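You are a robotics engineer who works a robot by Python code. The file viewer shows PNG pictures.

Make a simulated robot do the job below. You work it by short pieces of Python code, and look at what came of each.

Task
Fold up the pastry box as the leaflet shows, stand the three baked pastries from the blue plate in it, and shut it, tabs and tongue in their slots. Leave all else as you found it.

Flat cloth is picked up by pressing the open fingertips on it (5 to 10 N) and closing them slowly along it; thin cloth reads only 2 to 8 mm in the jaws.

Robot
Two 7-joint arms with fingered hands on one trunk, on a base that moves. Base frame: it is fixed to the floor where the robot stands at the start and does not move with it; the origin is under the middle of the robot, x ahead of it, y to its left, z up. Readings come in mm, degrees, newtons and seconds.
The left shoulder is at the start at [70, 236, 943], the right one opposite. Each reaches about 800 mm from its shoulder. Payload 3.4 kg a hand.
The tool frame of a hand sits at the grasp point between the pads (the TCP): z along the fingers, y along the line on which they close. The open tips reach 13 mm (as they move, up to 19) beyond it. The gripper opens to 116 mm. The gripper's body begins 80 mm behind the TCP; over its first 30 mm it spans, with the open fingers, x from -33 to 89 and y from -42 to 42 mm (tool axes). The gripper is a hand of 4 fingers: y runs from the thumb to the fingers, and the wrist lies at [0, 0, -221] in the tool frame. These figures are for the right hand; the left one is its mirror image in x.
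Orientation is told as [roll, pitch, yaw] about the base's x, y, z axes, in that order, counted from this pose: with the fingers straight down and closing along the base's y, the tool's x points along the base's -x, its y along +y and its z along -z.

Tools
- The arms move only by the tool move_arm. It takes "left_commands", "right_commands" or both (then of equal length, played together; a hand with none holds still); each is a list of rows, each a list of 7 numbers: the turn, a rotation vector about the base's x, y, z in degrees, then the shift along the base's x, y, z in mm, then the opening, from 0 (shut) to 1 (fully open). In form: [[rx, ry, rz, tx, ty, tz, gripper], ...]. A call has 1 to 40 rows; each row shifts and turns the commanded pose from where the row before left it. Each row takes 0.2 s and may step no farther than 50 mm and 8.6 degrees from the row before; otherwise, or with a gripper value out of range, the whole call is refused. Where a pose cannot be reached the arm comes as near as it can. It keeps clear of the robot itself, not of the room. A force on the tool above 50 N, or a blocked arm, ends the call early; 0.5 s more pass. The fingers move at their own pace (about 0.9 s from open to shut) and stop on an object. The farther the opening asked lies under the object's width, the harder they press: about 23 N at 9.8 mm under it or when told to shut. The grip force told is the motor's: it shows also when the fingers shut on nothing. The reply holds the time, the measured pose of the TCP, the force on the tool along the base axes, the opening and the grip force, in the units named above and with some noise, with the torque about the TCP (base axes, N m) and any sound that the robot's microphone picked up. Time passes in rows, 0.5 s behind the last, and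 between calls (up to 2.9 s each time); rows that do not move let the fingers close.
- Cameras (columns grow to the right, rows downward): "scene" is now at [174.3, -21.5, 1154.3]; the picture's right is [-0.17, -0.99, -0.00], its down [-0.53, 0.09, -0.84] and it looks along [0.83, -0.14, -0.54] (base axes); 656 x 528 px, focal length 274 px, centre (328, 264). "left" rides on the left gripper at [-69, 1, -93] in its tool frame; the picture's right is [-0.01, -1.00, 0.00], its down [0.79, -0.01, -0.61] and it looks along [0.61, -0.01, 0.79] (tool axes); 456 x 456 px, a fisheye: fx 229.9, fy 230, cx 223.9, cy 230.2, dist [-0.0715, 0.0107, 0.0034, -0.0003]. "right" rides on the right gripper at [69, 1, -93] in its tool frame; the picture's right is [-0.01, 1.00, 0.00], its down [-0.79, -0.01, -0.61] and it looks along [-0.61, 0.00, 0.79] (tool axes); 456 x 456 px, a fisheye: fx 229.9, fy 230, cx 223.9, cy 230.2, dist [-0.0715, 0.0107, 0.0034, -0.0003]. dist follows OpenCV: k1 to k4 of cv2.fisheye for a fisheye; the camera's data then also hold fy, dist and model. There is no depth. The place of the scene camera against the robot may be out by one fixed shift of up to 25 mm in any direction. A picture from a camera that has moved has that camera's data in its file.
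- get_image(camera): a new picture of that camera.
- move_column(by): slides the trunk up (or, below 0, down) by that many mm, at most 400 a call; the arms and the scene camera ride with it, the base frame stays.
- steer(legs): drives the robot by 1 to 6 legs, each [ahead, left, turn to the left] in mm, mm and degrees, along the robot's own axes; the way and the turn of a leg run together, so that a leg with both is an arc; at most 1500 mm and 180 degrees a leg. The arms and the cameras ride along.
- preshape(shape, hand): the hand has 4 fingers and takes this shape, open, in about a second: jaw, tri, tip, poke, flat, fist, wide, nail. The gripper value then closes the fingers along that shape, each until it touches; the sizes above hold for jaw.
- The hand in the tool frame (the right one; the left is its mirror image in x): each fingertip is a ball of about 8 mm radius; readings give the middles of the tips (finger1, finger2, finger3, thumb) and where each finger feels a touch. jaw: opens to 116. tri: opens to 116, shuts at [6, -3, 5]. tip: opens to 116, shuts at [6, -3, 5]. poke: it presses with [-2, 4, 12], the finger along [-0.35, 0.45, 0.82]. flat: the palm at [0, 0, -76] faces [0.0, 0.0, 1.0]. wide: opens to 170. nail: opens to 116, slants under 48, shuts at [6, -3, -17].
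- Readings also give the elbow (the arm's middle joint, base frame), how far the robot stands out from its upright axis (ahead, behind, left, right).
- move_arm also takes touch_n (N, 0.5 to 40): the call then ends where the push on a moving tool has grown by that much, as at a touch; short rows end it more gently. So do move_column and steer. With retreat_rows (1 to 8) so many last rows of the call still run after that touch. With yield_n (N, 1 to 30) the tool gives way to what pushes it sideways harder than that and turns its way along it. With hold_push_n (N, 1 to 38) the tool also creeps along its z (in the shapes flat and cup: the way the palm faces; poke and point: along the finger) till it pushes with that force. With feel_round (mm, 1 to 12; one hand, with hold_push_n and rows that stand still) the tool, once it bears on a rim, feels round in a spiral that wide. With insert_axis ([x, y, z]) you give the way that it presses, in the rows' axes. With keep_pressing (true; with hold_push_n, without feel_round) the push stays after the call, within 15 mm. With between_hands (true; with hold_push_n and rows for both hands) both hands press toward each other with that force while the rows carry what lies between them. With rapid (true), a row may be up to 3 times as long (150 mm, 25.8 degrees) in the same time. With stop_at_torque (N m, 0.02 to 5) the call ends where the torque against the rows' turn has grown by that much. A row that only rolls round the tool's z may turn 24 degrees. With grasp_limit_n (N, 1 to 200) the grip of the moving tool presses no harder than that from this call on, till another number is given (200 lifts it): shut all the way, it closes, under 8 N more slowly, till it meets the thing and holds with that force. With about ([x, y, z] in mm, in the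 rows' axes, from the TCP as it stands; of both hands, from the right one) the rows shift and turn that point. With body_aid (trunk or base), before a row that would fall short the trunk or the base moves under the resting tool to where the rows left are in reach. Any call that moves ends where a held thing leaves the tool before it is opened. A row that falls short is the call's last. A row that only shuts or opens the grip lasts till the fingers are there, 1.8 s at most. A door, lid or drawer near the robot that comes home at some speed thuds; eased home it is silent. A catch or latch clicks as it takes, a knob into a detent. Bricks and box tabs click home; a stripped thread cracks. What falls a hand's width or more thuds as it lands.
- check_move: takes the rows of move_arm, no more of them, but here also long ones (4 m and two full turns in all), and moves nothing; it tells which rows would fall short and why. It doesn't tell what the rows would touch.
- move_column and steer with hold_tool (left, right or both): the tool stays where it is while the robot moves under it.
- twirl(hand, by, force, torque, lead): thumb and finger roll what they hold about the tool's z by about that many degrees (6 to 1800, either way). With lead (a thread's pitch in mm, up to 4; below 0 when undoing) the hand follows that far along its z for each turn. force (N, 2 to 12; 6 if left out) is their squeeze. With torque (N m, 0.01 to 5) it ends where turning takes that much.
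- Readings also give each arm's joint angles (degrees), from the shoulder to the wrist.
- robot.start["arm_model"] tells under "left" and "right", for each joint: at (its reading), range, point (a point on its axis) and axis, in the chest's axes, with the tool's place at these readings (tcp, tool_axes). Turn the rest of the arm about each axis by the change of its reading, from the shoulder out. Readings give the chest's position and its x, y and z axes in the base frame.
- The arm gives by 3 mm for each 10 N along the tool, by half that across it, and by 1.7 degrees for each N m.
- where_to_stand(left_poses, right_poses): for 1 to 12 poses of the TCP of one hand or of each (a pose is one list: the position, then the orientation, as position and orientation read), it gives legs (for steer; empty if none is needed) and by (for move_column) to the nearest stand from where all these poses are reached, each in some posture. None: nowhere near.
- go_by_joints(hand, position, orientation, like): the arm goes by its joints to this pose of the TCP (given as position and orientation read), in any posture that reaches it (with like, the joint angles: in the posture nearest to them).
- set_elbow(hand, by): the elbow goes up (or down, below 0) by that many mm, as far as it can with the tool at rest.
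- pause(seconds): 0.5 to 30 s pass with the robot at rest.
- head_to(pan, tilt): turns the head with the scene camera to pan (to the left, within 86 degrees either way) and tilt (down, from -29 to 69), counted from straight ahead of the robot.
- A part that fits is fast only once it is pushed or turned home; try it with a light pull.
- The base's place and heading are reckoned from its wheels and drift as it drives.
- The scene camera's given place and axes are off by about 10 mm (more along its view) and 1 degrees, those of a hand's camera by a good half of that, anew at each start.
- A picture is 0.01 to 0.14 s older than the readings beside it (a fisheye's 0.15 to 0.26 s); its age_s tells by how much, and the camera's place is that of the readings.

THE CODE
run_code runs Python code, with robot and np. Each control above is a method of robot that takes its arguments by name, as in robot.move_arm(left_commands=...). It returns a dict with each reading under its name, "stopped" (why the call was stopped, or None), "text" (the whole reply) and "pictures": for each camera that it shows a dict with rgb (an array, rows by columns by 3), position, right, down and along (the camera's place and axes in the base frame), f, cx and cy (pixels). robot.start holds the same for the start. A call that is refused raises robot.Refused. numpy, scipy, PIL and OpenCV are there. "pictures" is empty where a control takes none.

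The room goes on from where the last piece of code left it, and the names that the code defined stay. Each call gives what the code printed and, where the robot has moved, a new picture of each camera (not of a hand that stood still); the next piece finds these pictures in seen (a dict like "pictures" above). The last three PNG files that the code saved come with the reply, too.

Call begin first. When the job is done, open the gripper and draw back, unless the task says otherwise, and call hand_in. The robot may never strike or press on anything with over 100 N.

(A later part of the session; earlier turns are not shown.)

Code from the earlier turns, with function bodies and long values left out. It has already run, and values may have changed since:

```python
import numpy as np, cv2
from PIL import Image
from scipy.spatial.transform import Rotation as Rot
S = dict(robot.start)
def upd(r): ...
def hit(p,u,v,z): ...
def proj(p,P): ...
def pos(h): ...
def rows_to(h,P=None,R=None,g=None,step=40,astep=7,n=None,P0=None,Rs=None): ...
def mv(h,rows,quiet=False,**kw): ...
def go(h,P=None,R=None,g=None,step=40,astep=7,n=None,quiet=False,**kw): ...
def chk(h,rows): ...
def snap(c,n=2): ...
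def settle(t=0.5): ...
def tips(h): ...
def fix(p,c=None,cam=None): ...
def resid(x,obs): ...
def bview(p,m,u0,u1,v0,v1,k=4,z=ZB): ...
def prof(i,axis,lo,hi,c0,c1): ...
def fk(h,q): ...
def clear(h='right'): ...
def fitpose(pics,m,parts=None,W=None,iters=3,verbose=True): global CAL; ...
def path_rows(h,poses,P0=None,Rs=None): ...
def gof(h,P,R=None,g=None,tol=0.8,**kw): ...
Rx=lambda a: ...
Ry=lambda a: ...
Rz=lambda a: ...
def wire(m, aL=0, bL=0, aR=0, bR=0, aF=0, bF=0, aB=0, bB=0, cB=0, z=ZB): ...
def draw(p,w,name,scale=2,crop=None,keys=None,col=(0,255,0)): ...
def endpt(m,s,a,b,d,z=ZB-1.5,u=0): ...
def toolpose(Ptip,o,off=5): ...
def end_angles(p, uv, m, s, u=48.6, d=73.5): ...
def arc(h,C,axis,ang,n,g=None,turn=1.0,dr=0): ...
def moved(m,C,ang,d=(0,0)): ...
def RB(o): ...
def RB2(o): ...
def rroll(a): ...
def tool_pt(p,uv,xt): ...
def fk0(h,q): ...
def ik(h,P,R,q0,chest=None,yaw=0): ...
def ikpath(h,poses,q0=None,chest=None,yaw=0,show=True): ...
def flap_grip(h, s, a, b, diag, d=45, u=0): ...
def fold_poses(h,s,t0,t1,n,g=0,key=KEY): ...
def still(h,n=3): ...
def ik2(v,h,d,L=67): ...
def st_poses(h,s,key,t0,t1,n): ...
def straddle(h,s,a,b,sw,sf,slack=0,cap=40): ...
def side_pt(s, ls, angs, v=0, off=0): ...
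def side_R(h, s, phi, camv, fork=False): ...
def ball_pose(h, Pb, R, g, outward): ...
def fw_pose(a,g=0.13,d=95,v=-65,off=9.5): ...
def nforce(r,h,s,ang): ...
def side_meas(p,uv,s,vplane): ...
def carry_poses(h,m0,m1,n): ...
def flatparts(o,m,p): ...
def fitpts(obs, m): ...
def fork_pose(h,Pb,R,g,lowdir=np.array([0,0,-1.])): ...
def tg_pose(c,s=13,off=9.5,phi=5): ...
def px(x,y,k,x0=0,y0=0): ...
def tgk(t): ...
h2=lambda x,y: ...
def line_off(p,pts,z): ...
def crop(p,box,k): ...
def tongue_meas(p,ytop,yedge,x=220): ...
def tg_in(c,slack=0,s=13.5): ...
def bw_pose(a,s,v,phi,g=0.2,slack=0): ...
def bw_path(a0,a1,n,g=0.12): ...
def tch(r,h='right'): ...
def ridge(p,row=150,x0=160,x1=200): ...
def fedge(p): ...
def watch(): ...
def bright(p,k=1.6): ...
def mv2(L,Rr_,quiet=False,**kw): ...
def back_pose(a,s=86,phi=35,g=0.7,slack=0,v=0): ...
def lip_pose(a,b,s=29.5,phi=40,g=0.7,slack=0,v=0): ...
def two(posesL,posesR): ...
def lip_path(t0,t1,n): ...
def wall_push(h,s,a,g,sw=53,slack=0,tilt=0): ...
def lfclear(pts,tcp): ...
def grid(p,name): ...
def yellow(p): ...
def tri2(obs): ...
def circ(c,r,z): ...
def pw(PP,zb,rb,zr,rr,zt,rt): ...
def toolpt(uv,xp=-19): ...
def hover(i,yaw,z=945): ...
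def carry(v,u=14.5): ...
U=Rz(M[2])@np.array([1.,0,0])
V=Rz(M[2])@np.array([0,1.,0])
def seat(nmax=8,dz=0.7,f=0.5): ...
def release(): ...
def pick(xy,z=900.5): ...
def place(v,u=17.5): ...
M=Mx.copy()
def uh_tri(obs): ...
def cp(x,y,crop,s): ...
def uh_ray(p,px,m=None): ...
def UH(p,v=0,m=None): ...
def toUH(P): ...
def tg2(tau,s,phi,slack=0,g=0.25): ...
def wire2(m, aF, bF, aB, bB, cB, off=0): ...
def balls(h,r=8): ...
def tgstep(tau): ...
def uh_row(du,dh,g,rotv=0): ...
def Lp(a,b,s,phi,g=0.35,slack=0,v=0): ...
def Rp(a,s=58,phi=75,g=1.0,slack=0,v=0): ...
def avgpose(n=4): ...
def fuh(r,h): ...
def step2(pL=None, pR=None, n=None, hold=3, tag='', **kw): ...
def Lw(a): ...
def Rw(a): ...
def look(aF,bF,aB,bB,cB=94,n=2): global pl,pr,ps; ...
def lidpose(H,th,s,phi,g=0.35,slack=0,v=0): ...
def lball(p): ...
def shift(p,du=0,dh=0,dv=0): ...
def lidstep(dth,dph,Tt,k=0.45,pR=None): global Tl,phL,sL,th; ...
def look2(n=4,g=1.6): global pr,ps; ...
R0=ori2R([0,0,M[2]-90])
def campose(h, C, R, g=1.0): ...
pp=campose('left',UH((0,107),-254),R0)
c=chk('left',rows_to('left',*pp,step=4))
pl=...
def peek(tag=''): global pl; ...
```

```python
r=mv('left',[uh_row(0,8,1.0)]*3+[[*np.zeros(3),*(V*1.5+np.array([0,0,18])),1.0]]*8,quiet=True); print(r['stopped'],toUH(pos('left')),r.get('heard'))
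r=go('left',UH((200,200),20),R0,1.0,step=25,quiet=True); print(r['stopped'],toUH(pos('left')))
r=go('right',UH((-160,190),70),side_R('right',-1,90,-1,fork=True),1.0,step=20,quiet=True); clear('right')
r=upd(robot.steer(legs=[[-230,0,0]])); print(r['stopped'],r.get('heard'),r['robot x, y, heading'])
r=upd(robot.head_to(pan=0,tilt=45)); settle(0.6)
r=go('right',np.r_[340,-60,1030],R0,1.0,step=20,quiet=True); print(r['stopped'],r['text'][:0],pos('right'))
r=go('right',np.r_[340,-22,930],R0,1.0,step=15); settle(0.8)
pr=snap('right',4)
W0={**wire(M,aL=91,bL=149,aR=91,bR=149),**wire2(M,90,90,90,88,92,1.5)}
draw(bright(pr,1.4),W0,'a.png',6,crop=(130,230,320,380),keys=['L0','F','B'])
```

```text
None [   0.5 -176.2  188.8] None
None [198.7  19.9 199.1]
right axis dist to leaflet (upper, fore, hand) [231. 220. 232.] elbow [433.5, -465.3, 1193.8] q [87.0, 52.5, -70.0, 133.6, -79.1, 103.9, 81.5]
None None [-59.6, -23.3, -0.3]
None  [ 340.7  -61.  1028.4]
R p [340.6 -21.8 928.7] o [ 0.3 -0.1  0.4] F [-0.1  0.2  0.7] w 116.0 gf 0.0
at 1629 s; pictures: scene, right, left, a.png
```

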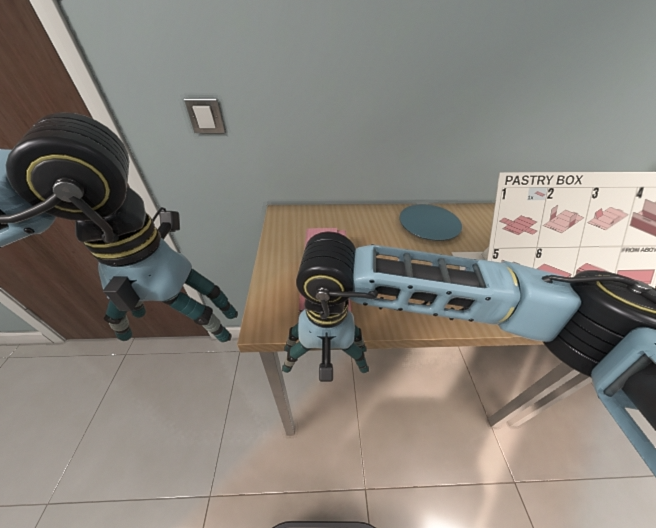

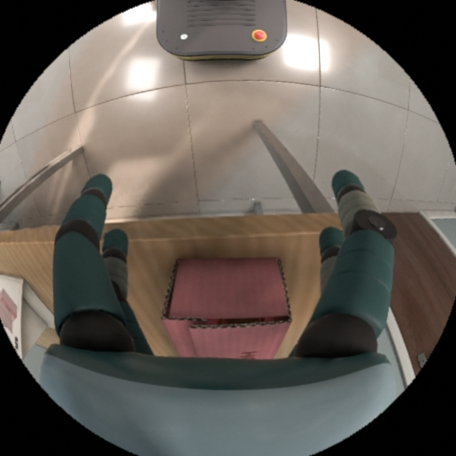

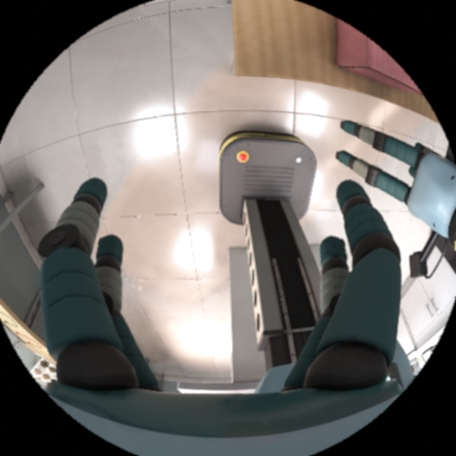

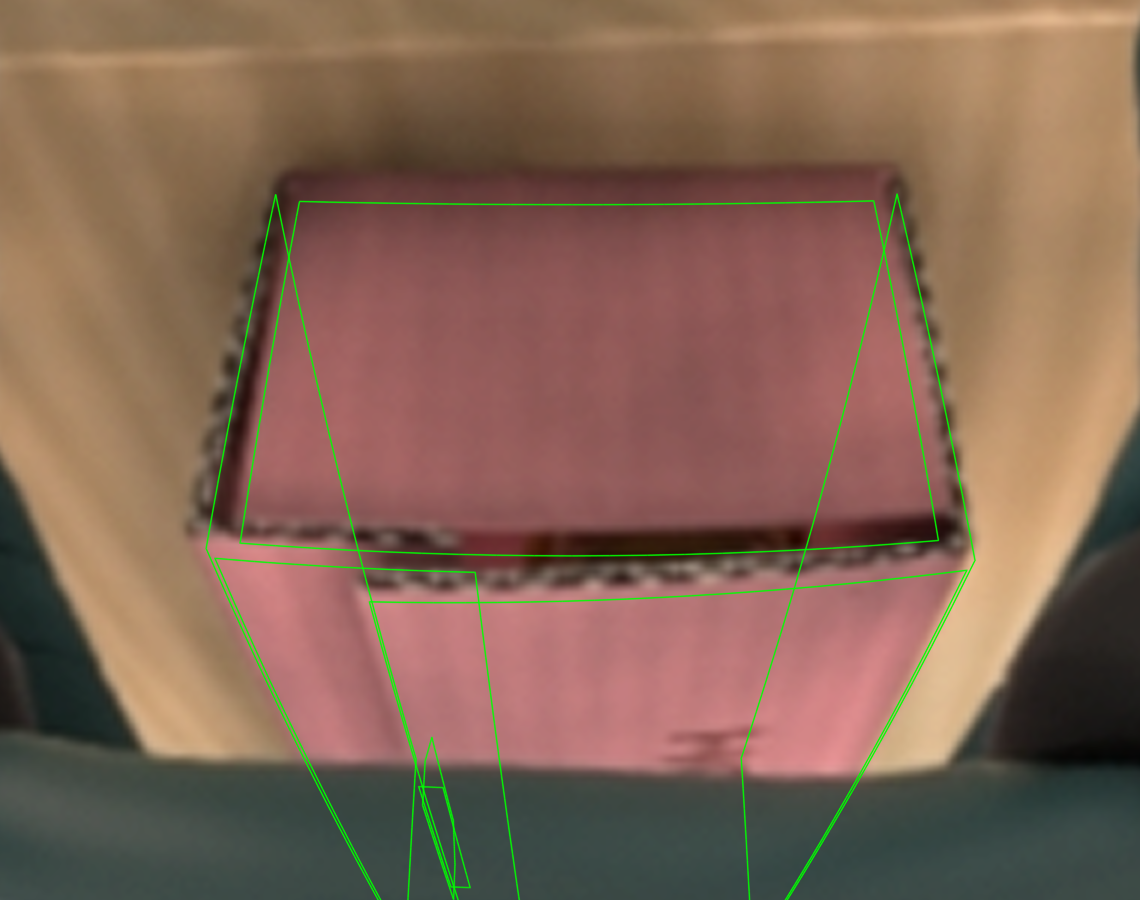

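```python
M[:2]=M[:2]+V[:2]*4.5-U[:2]*0.7
Rt15=Rot.from_rotvec(-U*15,degrees=True).as_matrix()@R0
print(Rt15[:,2])
pp=campose('right',UH((1,113),276),Rt15); print(toUH(pp[0]))
c=chk('right',rows_to('right',*pp,step=8,astep=3))
def peekR(tag=''):
    global pr
    pr=snap('right',6); print(toUH(fix(pr)['position']),[toUH(t) for t in tips('right')])
    uv=proj(fix(pr),UH((0,71),134)); print(uv)
    cr=(int(uv[0])-70,int(uv[1])-25,int(uv[0])+70,int(uv[1])+25)
    W0={**wire(M,aL=91,bL=149,aR=91,bR=149)}
    draw(bright(pr,1.8),None,'a%s.png'%tag,9,crop=cr); draw(bright(pr,1.8),W0,'b%s.png'%tag,9,crop=cr,keys=['R1','Rt'])
if Rt15[0,2]>0 and toUH(pp[0])[1]>175 and 'every row is in reach' in c['text']:
    r=gof('right',*pp,step=8,astep=3); settle(0.8); peekR()
```

```text
[ 0.3 -0.  -1. ]
[ -1.  189.8  37.6]
every row is in reach
right fingertips at the last pose, as now bent (base frame): [[362.0, 45.0, 891.0], [399.0, 46.0, 902.0], [398.0, -87.0, 902.0], [362.0, -87.0, 892.0]]
R p [380.3 -20.9 897.8] o [ -0.3 -15.1  -0.2] F [0.2 0.4 0.1] w 116.0 gf 0.1
[  1.1 274.7 111.3] [array([ 64.5, 206.3,  26.9]), array([ 64.9, 169.7,  38. ]), array([-67.2, 170.7,  37.1]), array([-67.1, 208.1,  26.8])]
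[226.1 316. ]
at 1633 s; pictures: scene, right, a.png, b.png
```

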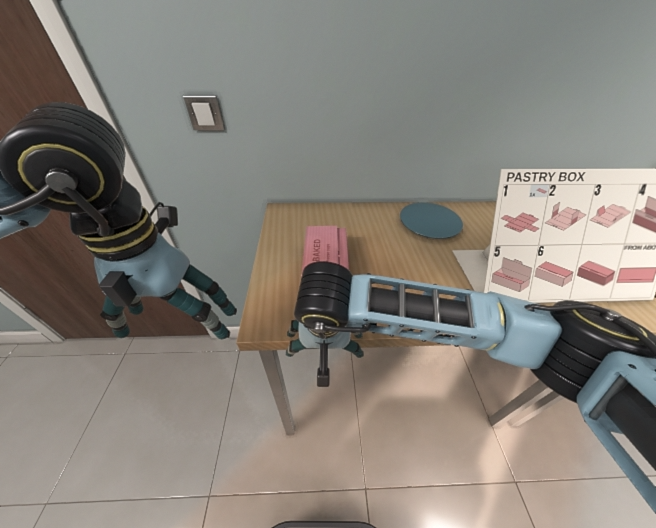

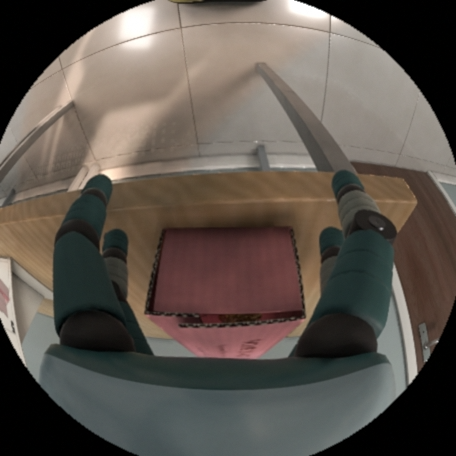

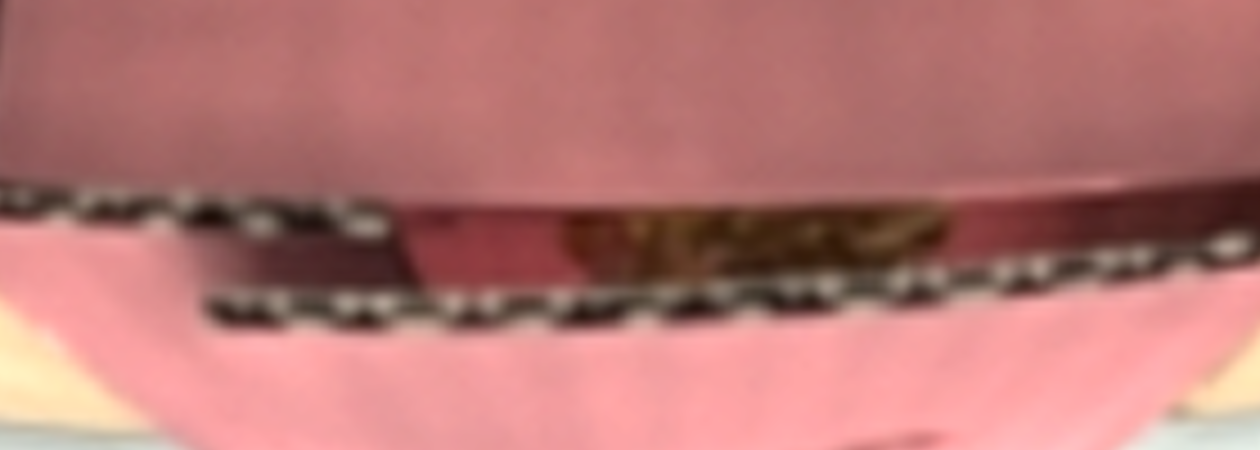

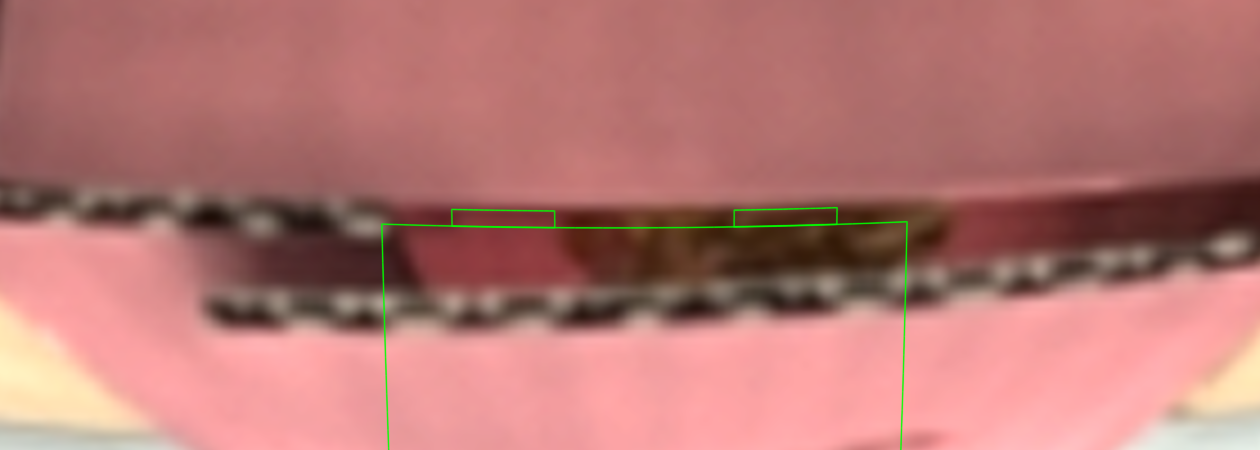

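```python
r=mv('right',[uh_row(1.0,1.6,1.0)]*2+still('right',3),quiet=True); settle(0.8); peekR()
```

```text
[  3.1 274.5 110.5] [array([ 67.4, 205.8,  28.2]), array([ 67.8, 169.2,  39.3]), array([-64.3, 170.2,  38.4]), array([-64.2, 207.6,  28.1])]
[222.6 317.4]
at 1635 s; pictures: scene, a.png, b.png
```

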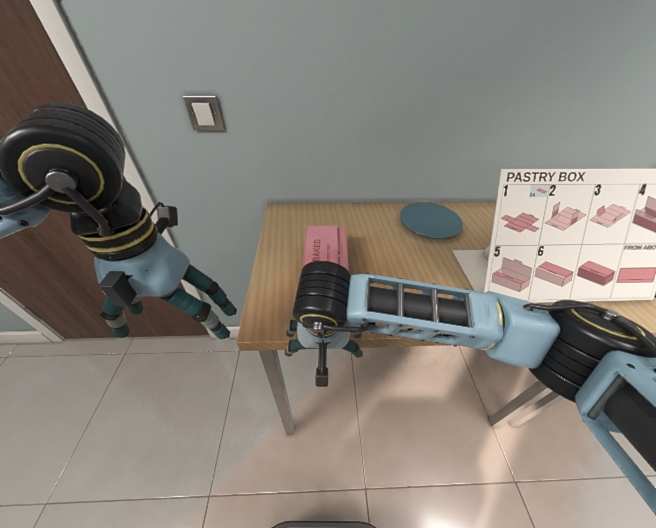

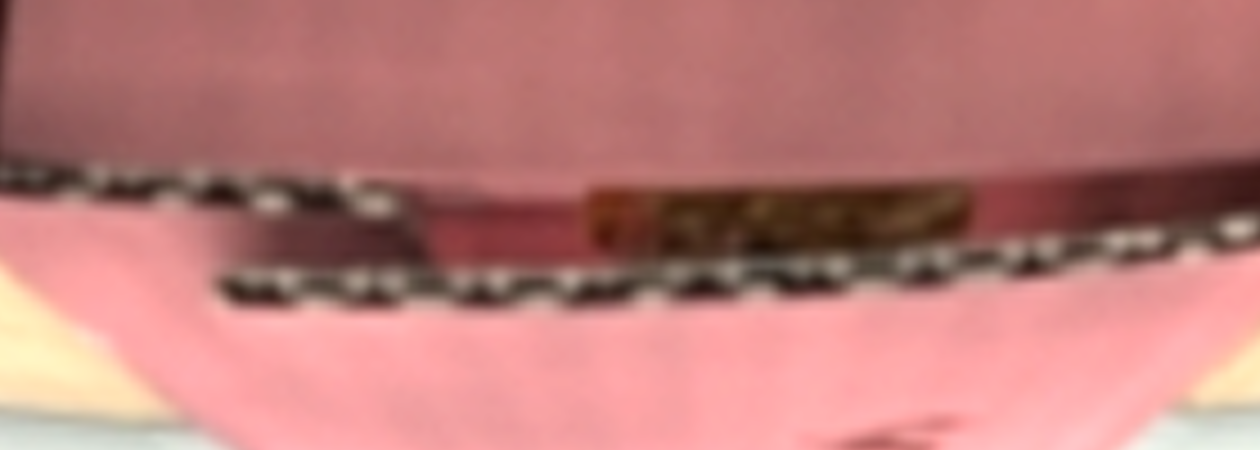

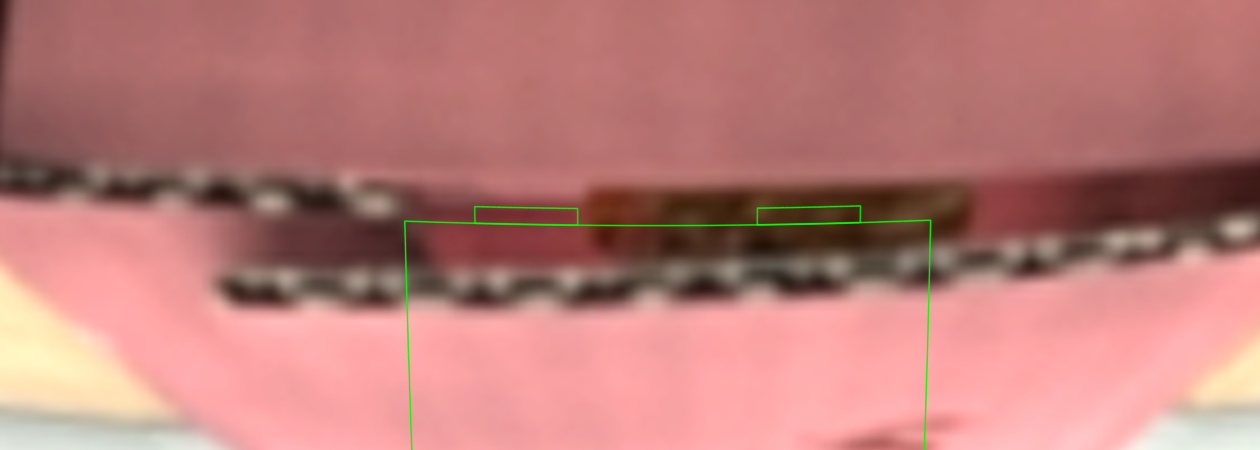

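```python
r=go('right',pos('right')+np.array([-50,0,30.]),step=12,quiet=True)
r=go('right',np.r_[290,-60,1010],R0,1.0,step=25,quiet=True)
r=go('right',np.r_[230,-300,1010],R0,1.0,step=30,quiet=True); print(r['stopped'],pos('right'))
r=go('left',np.r_[230,280,1010],R0,1.0,step=30,quiet=True); print(r['stopped'],pos('left'))
r=settle(30); print(r.get('heard'))
r=upd(robot.head_to(pan=-10,tilt=36)); settle(0.6)
ps=snap('scene',4)
draw(ps,None,'a.png',2); draw(bright(ps,1.2),None,'b.png',8,crop=(220,270,330,400))
Image.fromarray(robot.start['pictures']['scene']['rgb']).resize((1312,1056)).save('c.png')
```

```text
None [ 251.4 -239.5  996.7]
None [ 235.2  273.4 1010.8]
None
at 1674 s; pictures: scene, right, left, a.png, b.png, c.png
```

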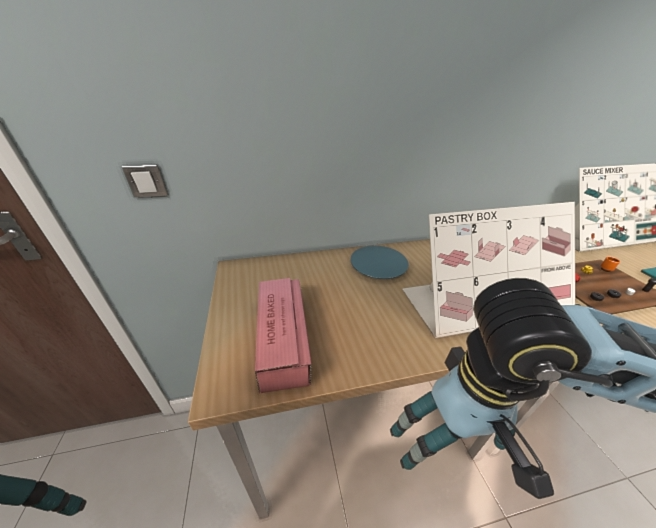

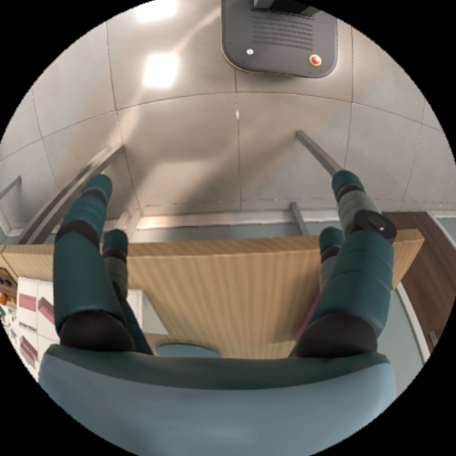

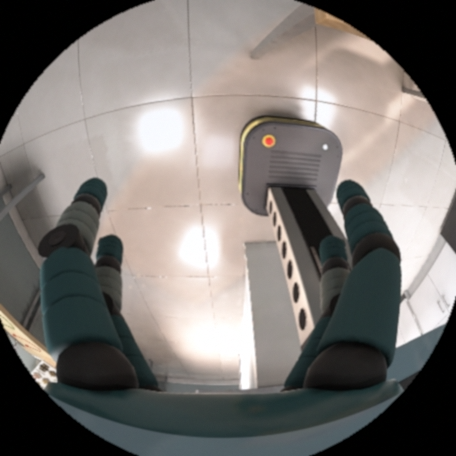

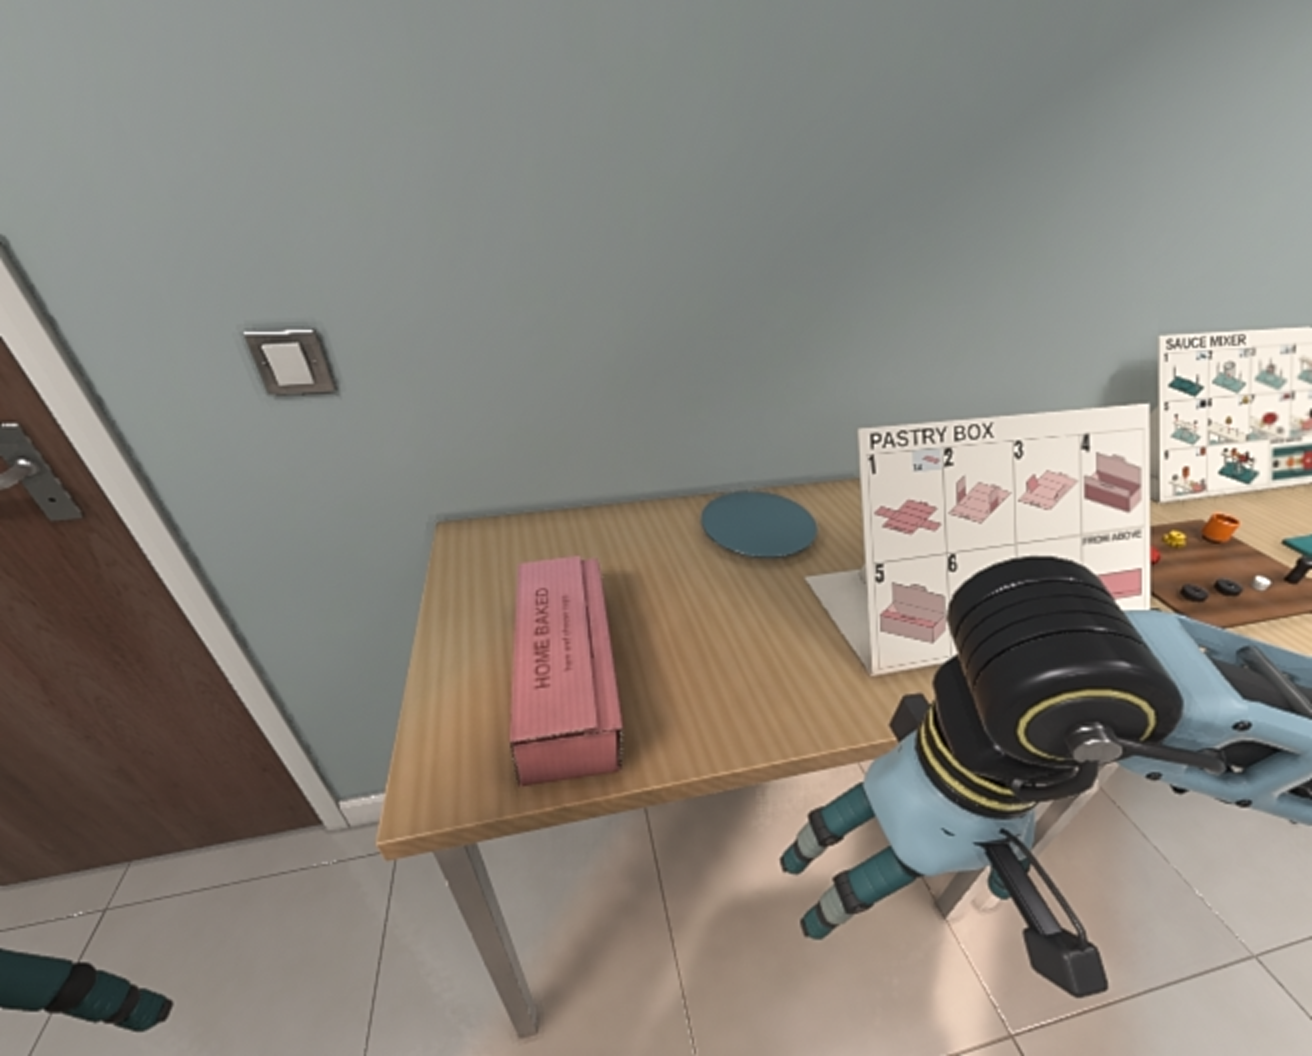

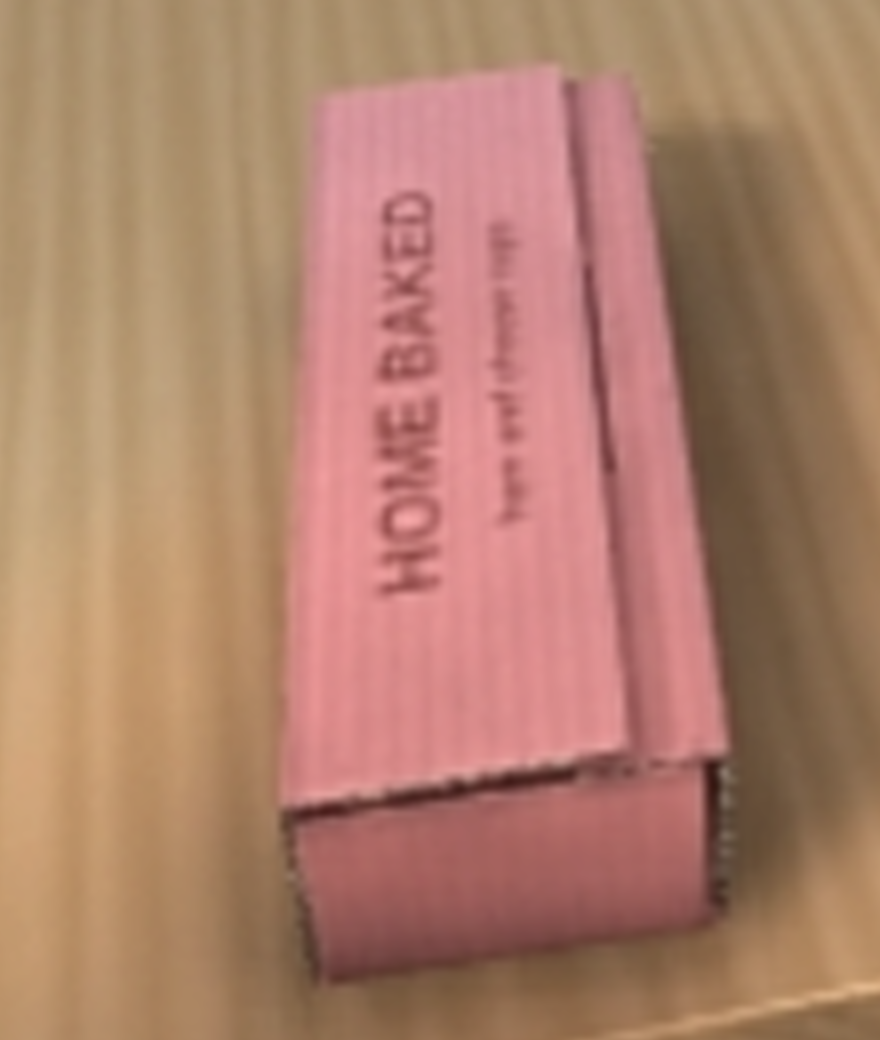

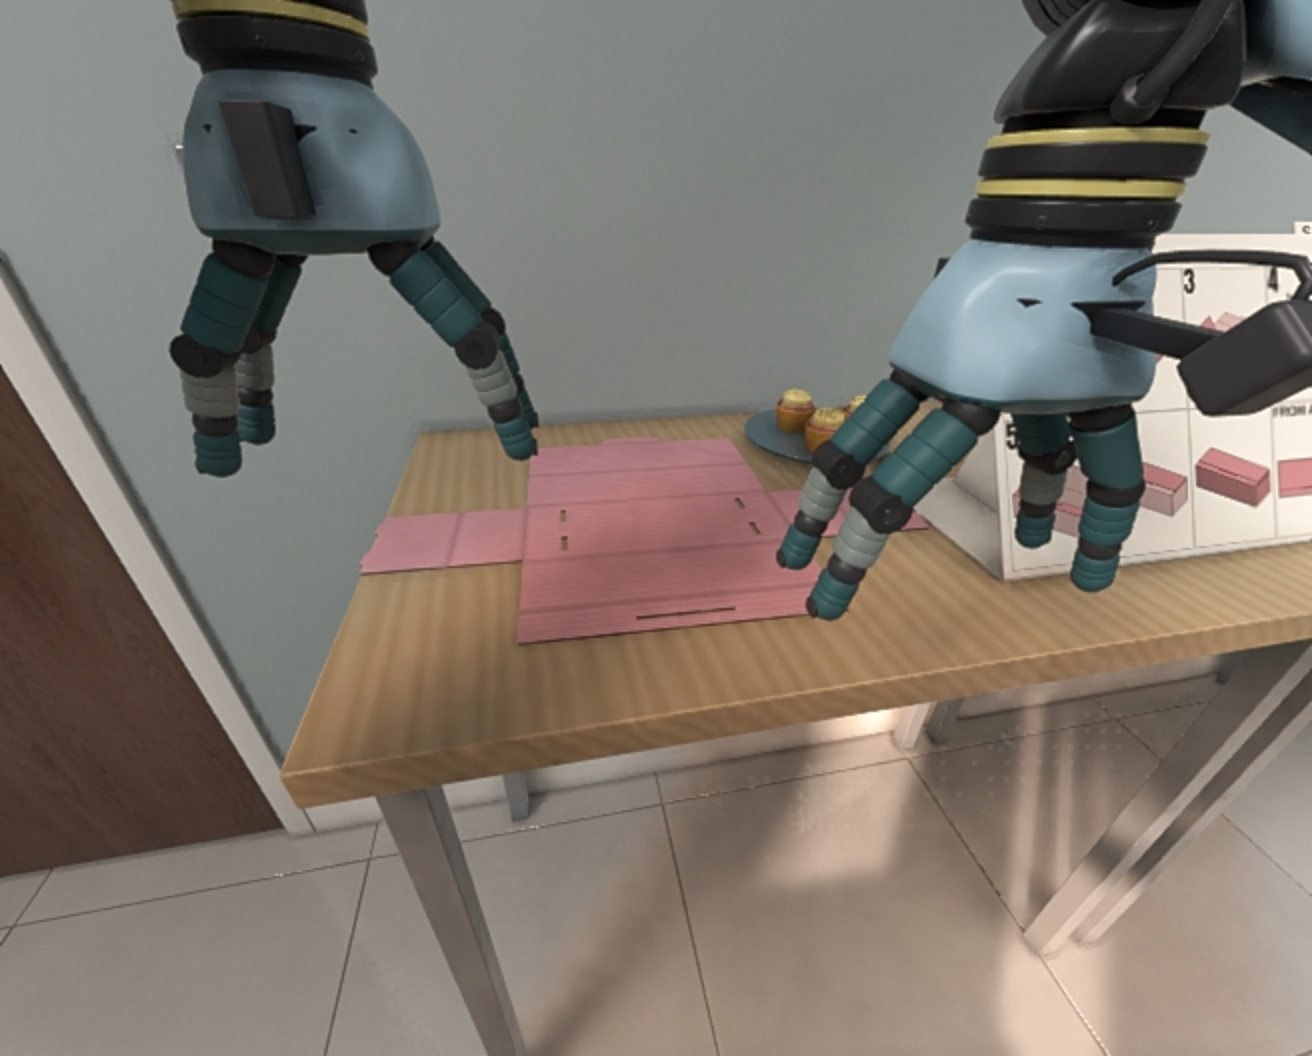

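```python
p0=dict(robot.start['pictures']['scene']); p0['cam']='scene'
a=fix(p0); b=fix(ps)
for nm,q0,q1,z in [('plate left edge',(745/2,428/2),(701/2,524/2),868),('leaflet foot',(1004/2,580/2),(872/2,674/2),860),('table corner',(281/2,775/2),(378/2,843/2),860)]:
    print(nm,hit(a,*q0,z).round(),hit(b,*q1,z).round())
print(S['left_grip_width'],S['right_grip_width'],r['left_ft_force'],r['right_ft_force'])
```

```text
plate left edge [ 886. -270.  868.] [ 856. -261.  868.]
leaflet foot [ 520. -400.  860.] [ 515. -398.  860.]
table corner [413. 162. 860.] [406. 159. 860.]
115.8 116.0 [0.1, -0.4, -0.5] [0.1, -1.6, 0.2]
at 1674 s; pictures: none, as the robot has not moved
```

Request:
hand_in()

```text
Handed in.
```

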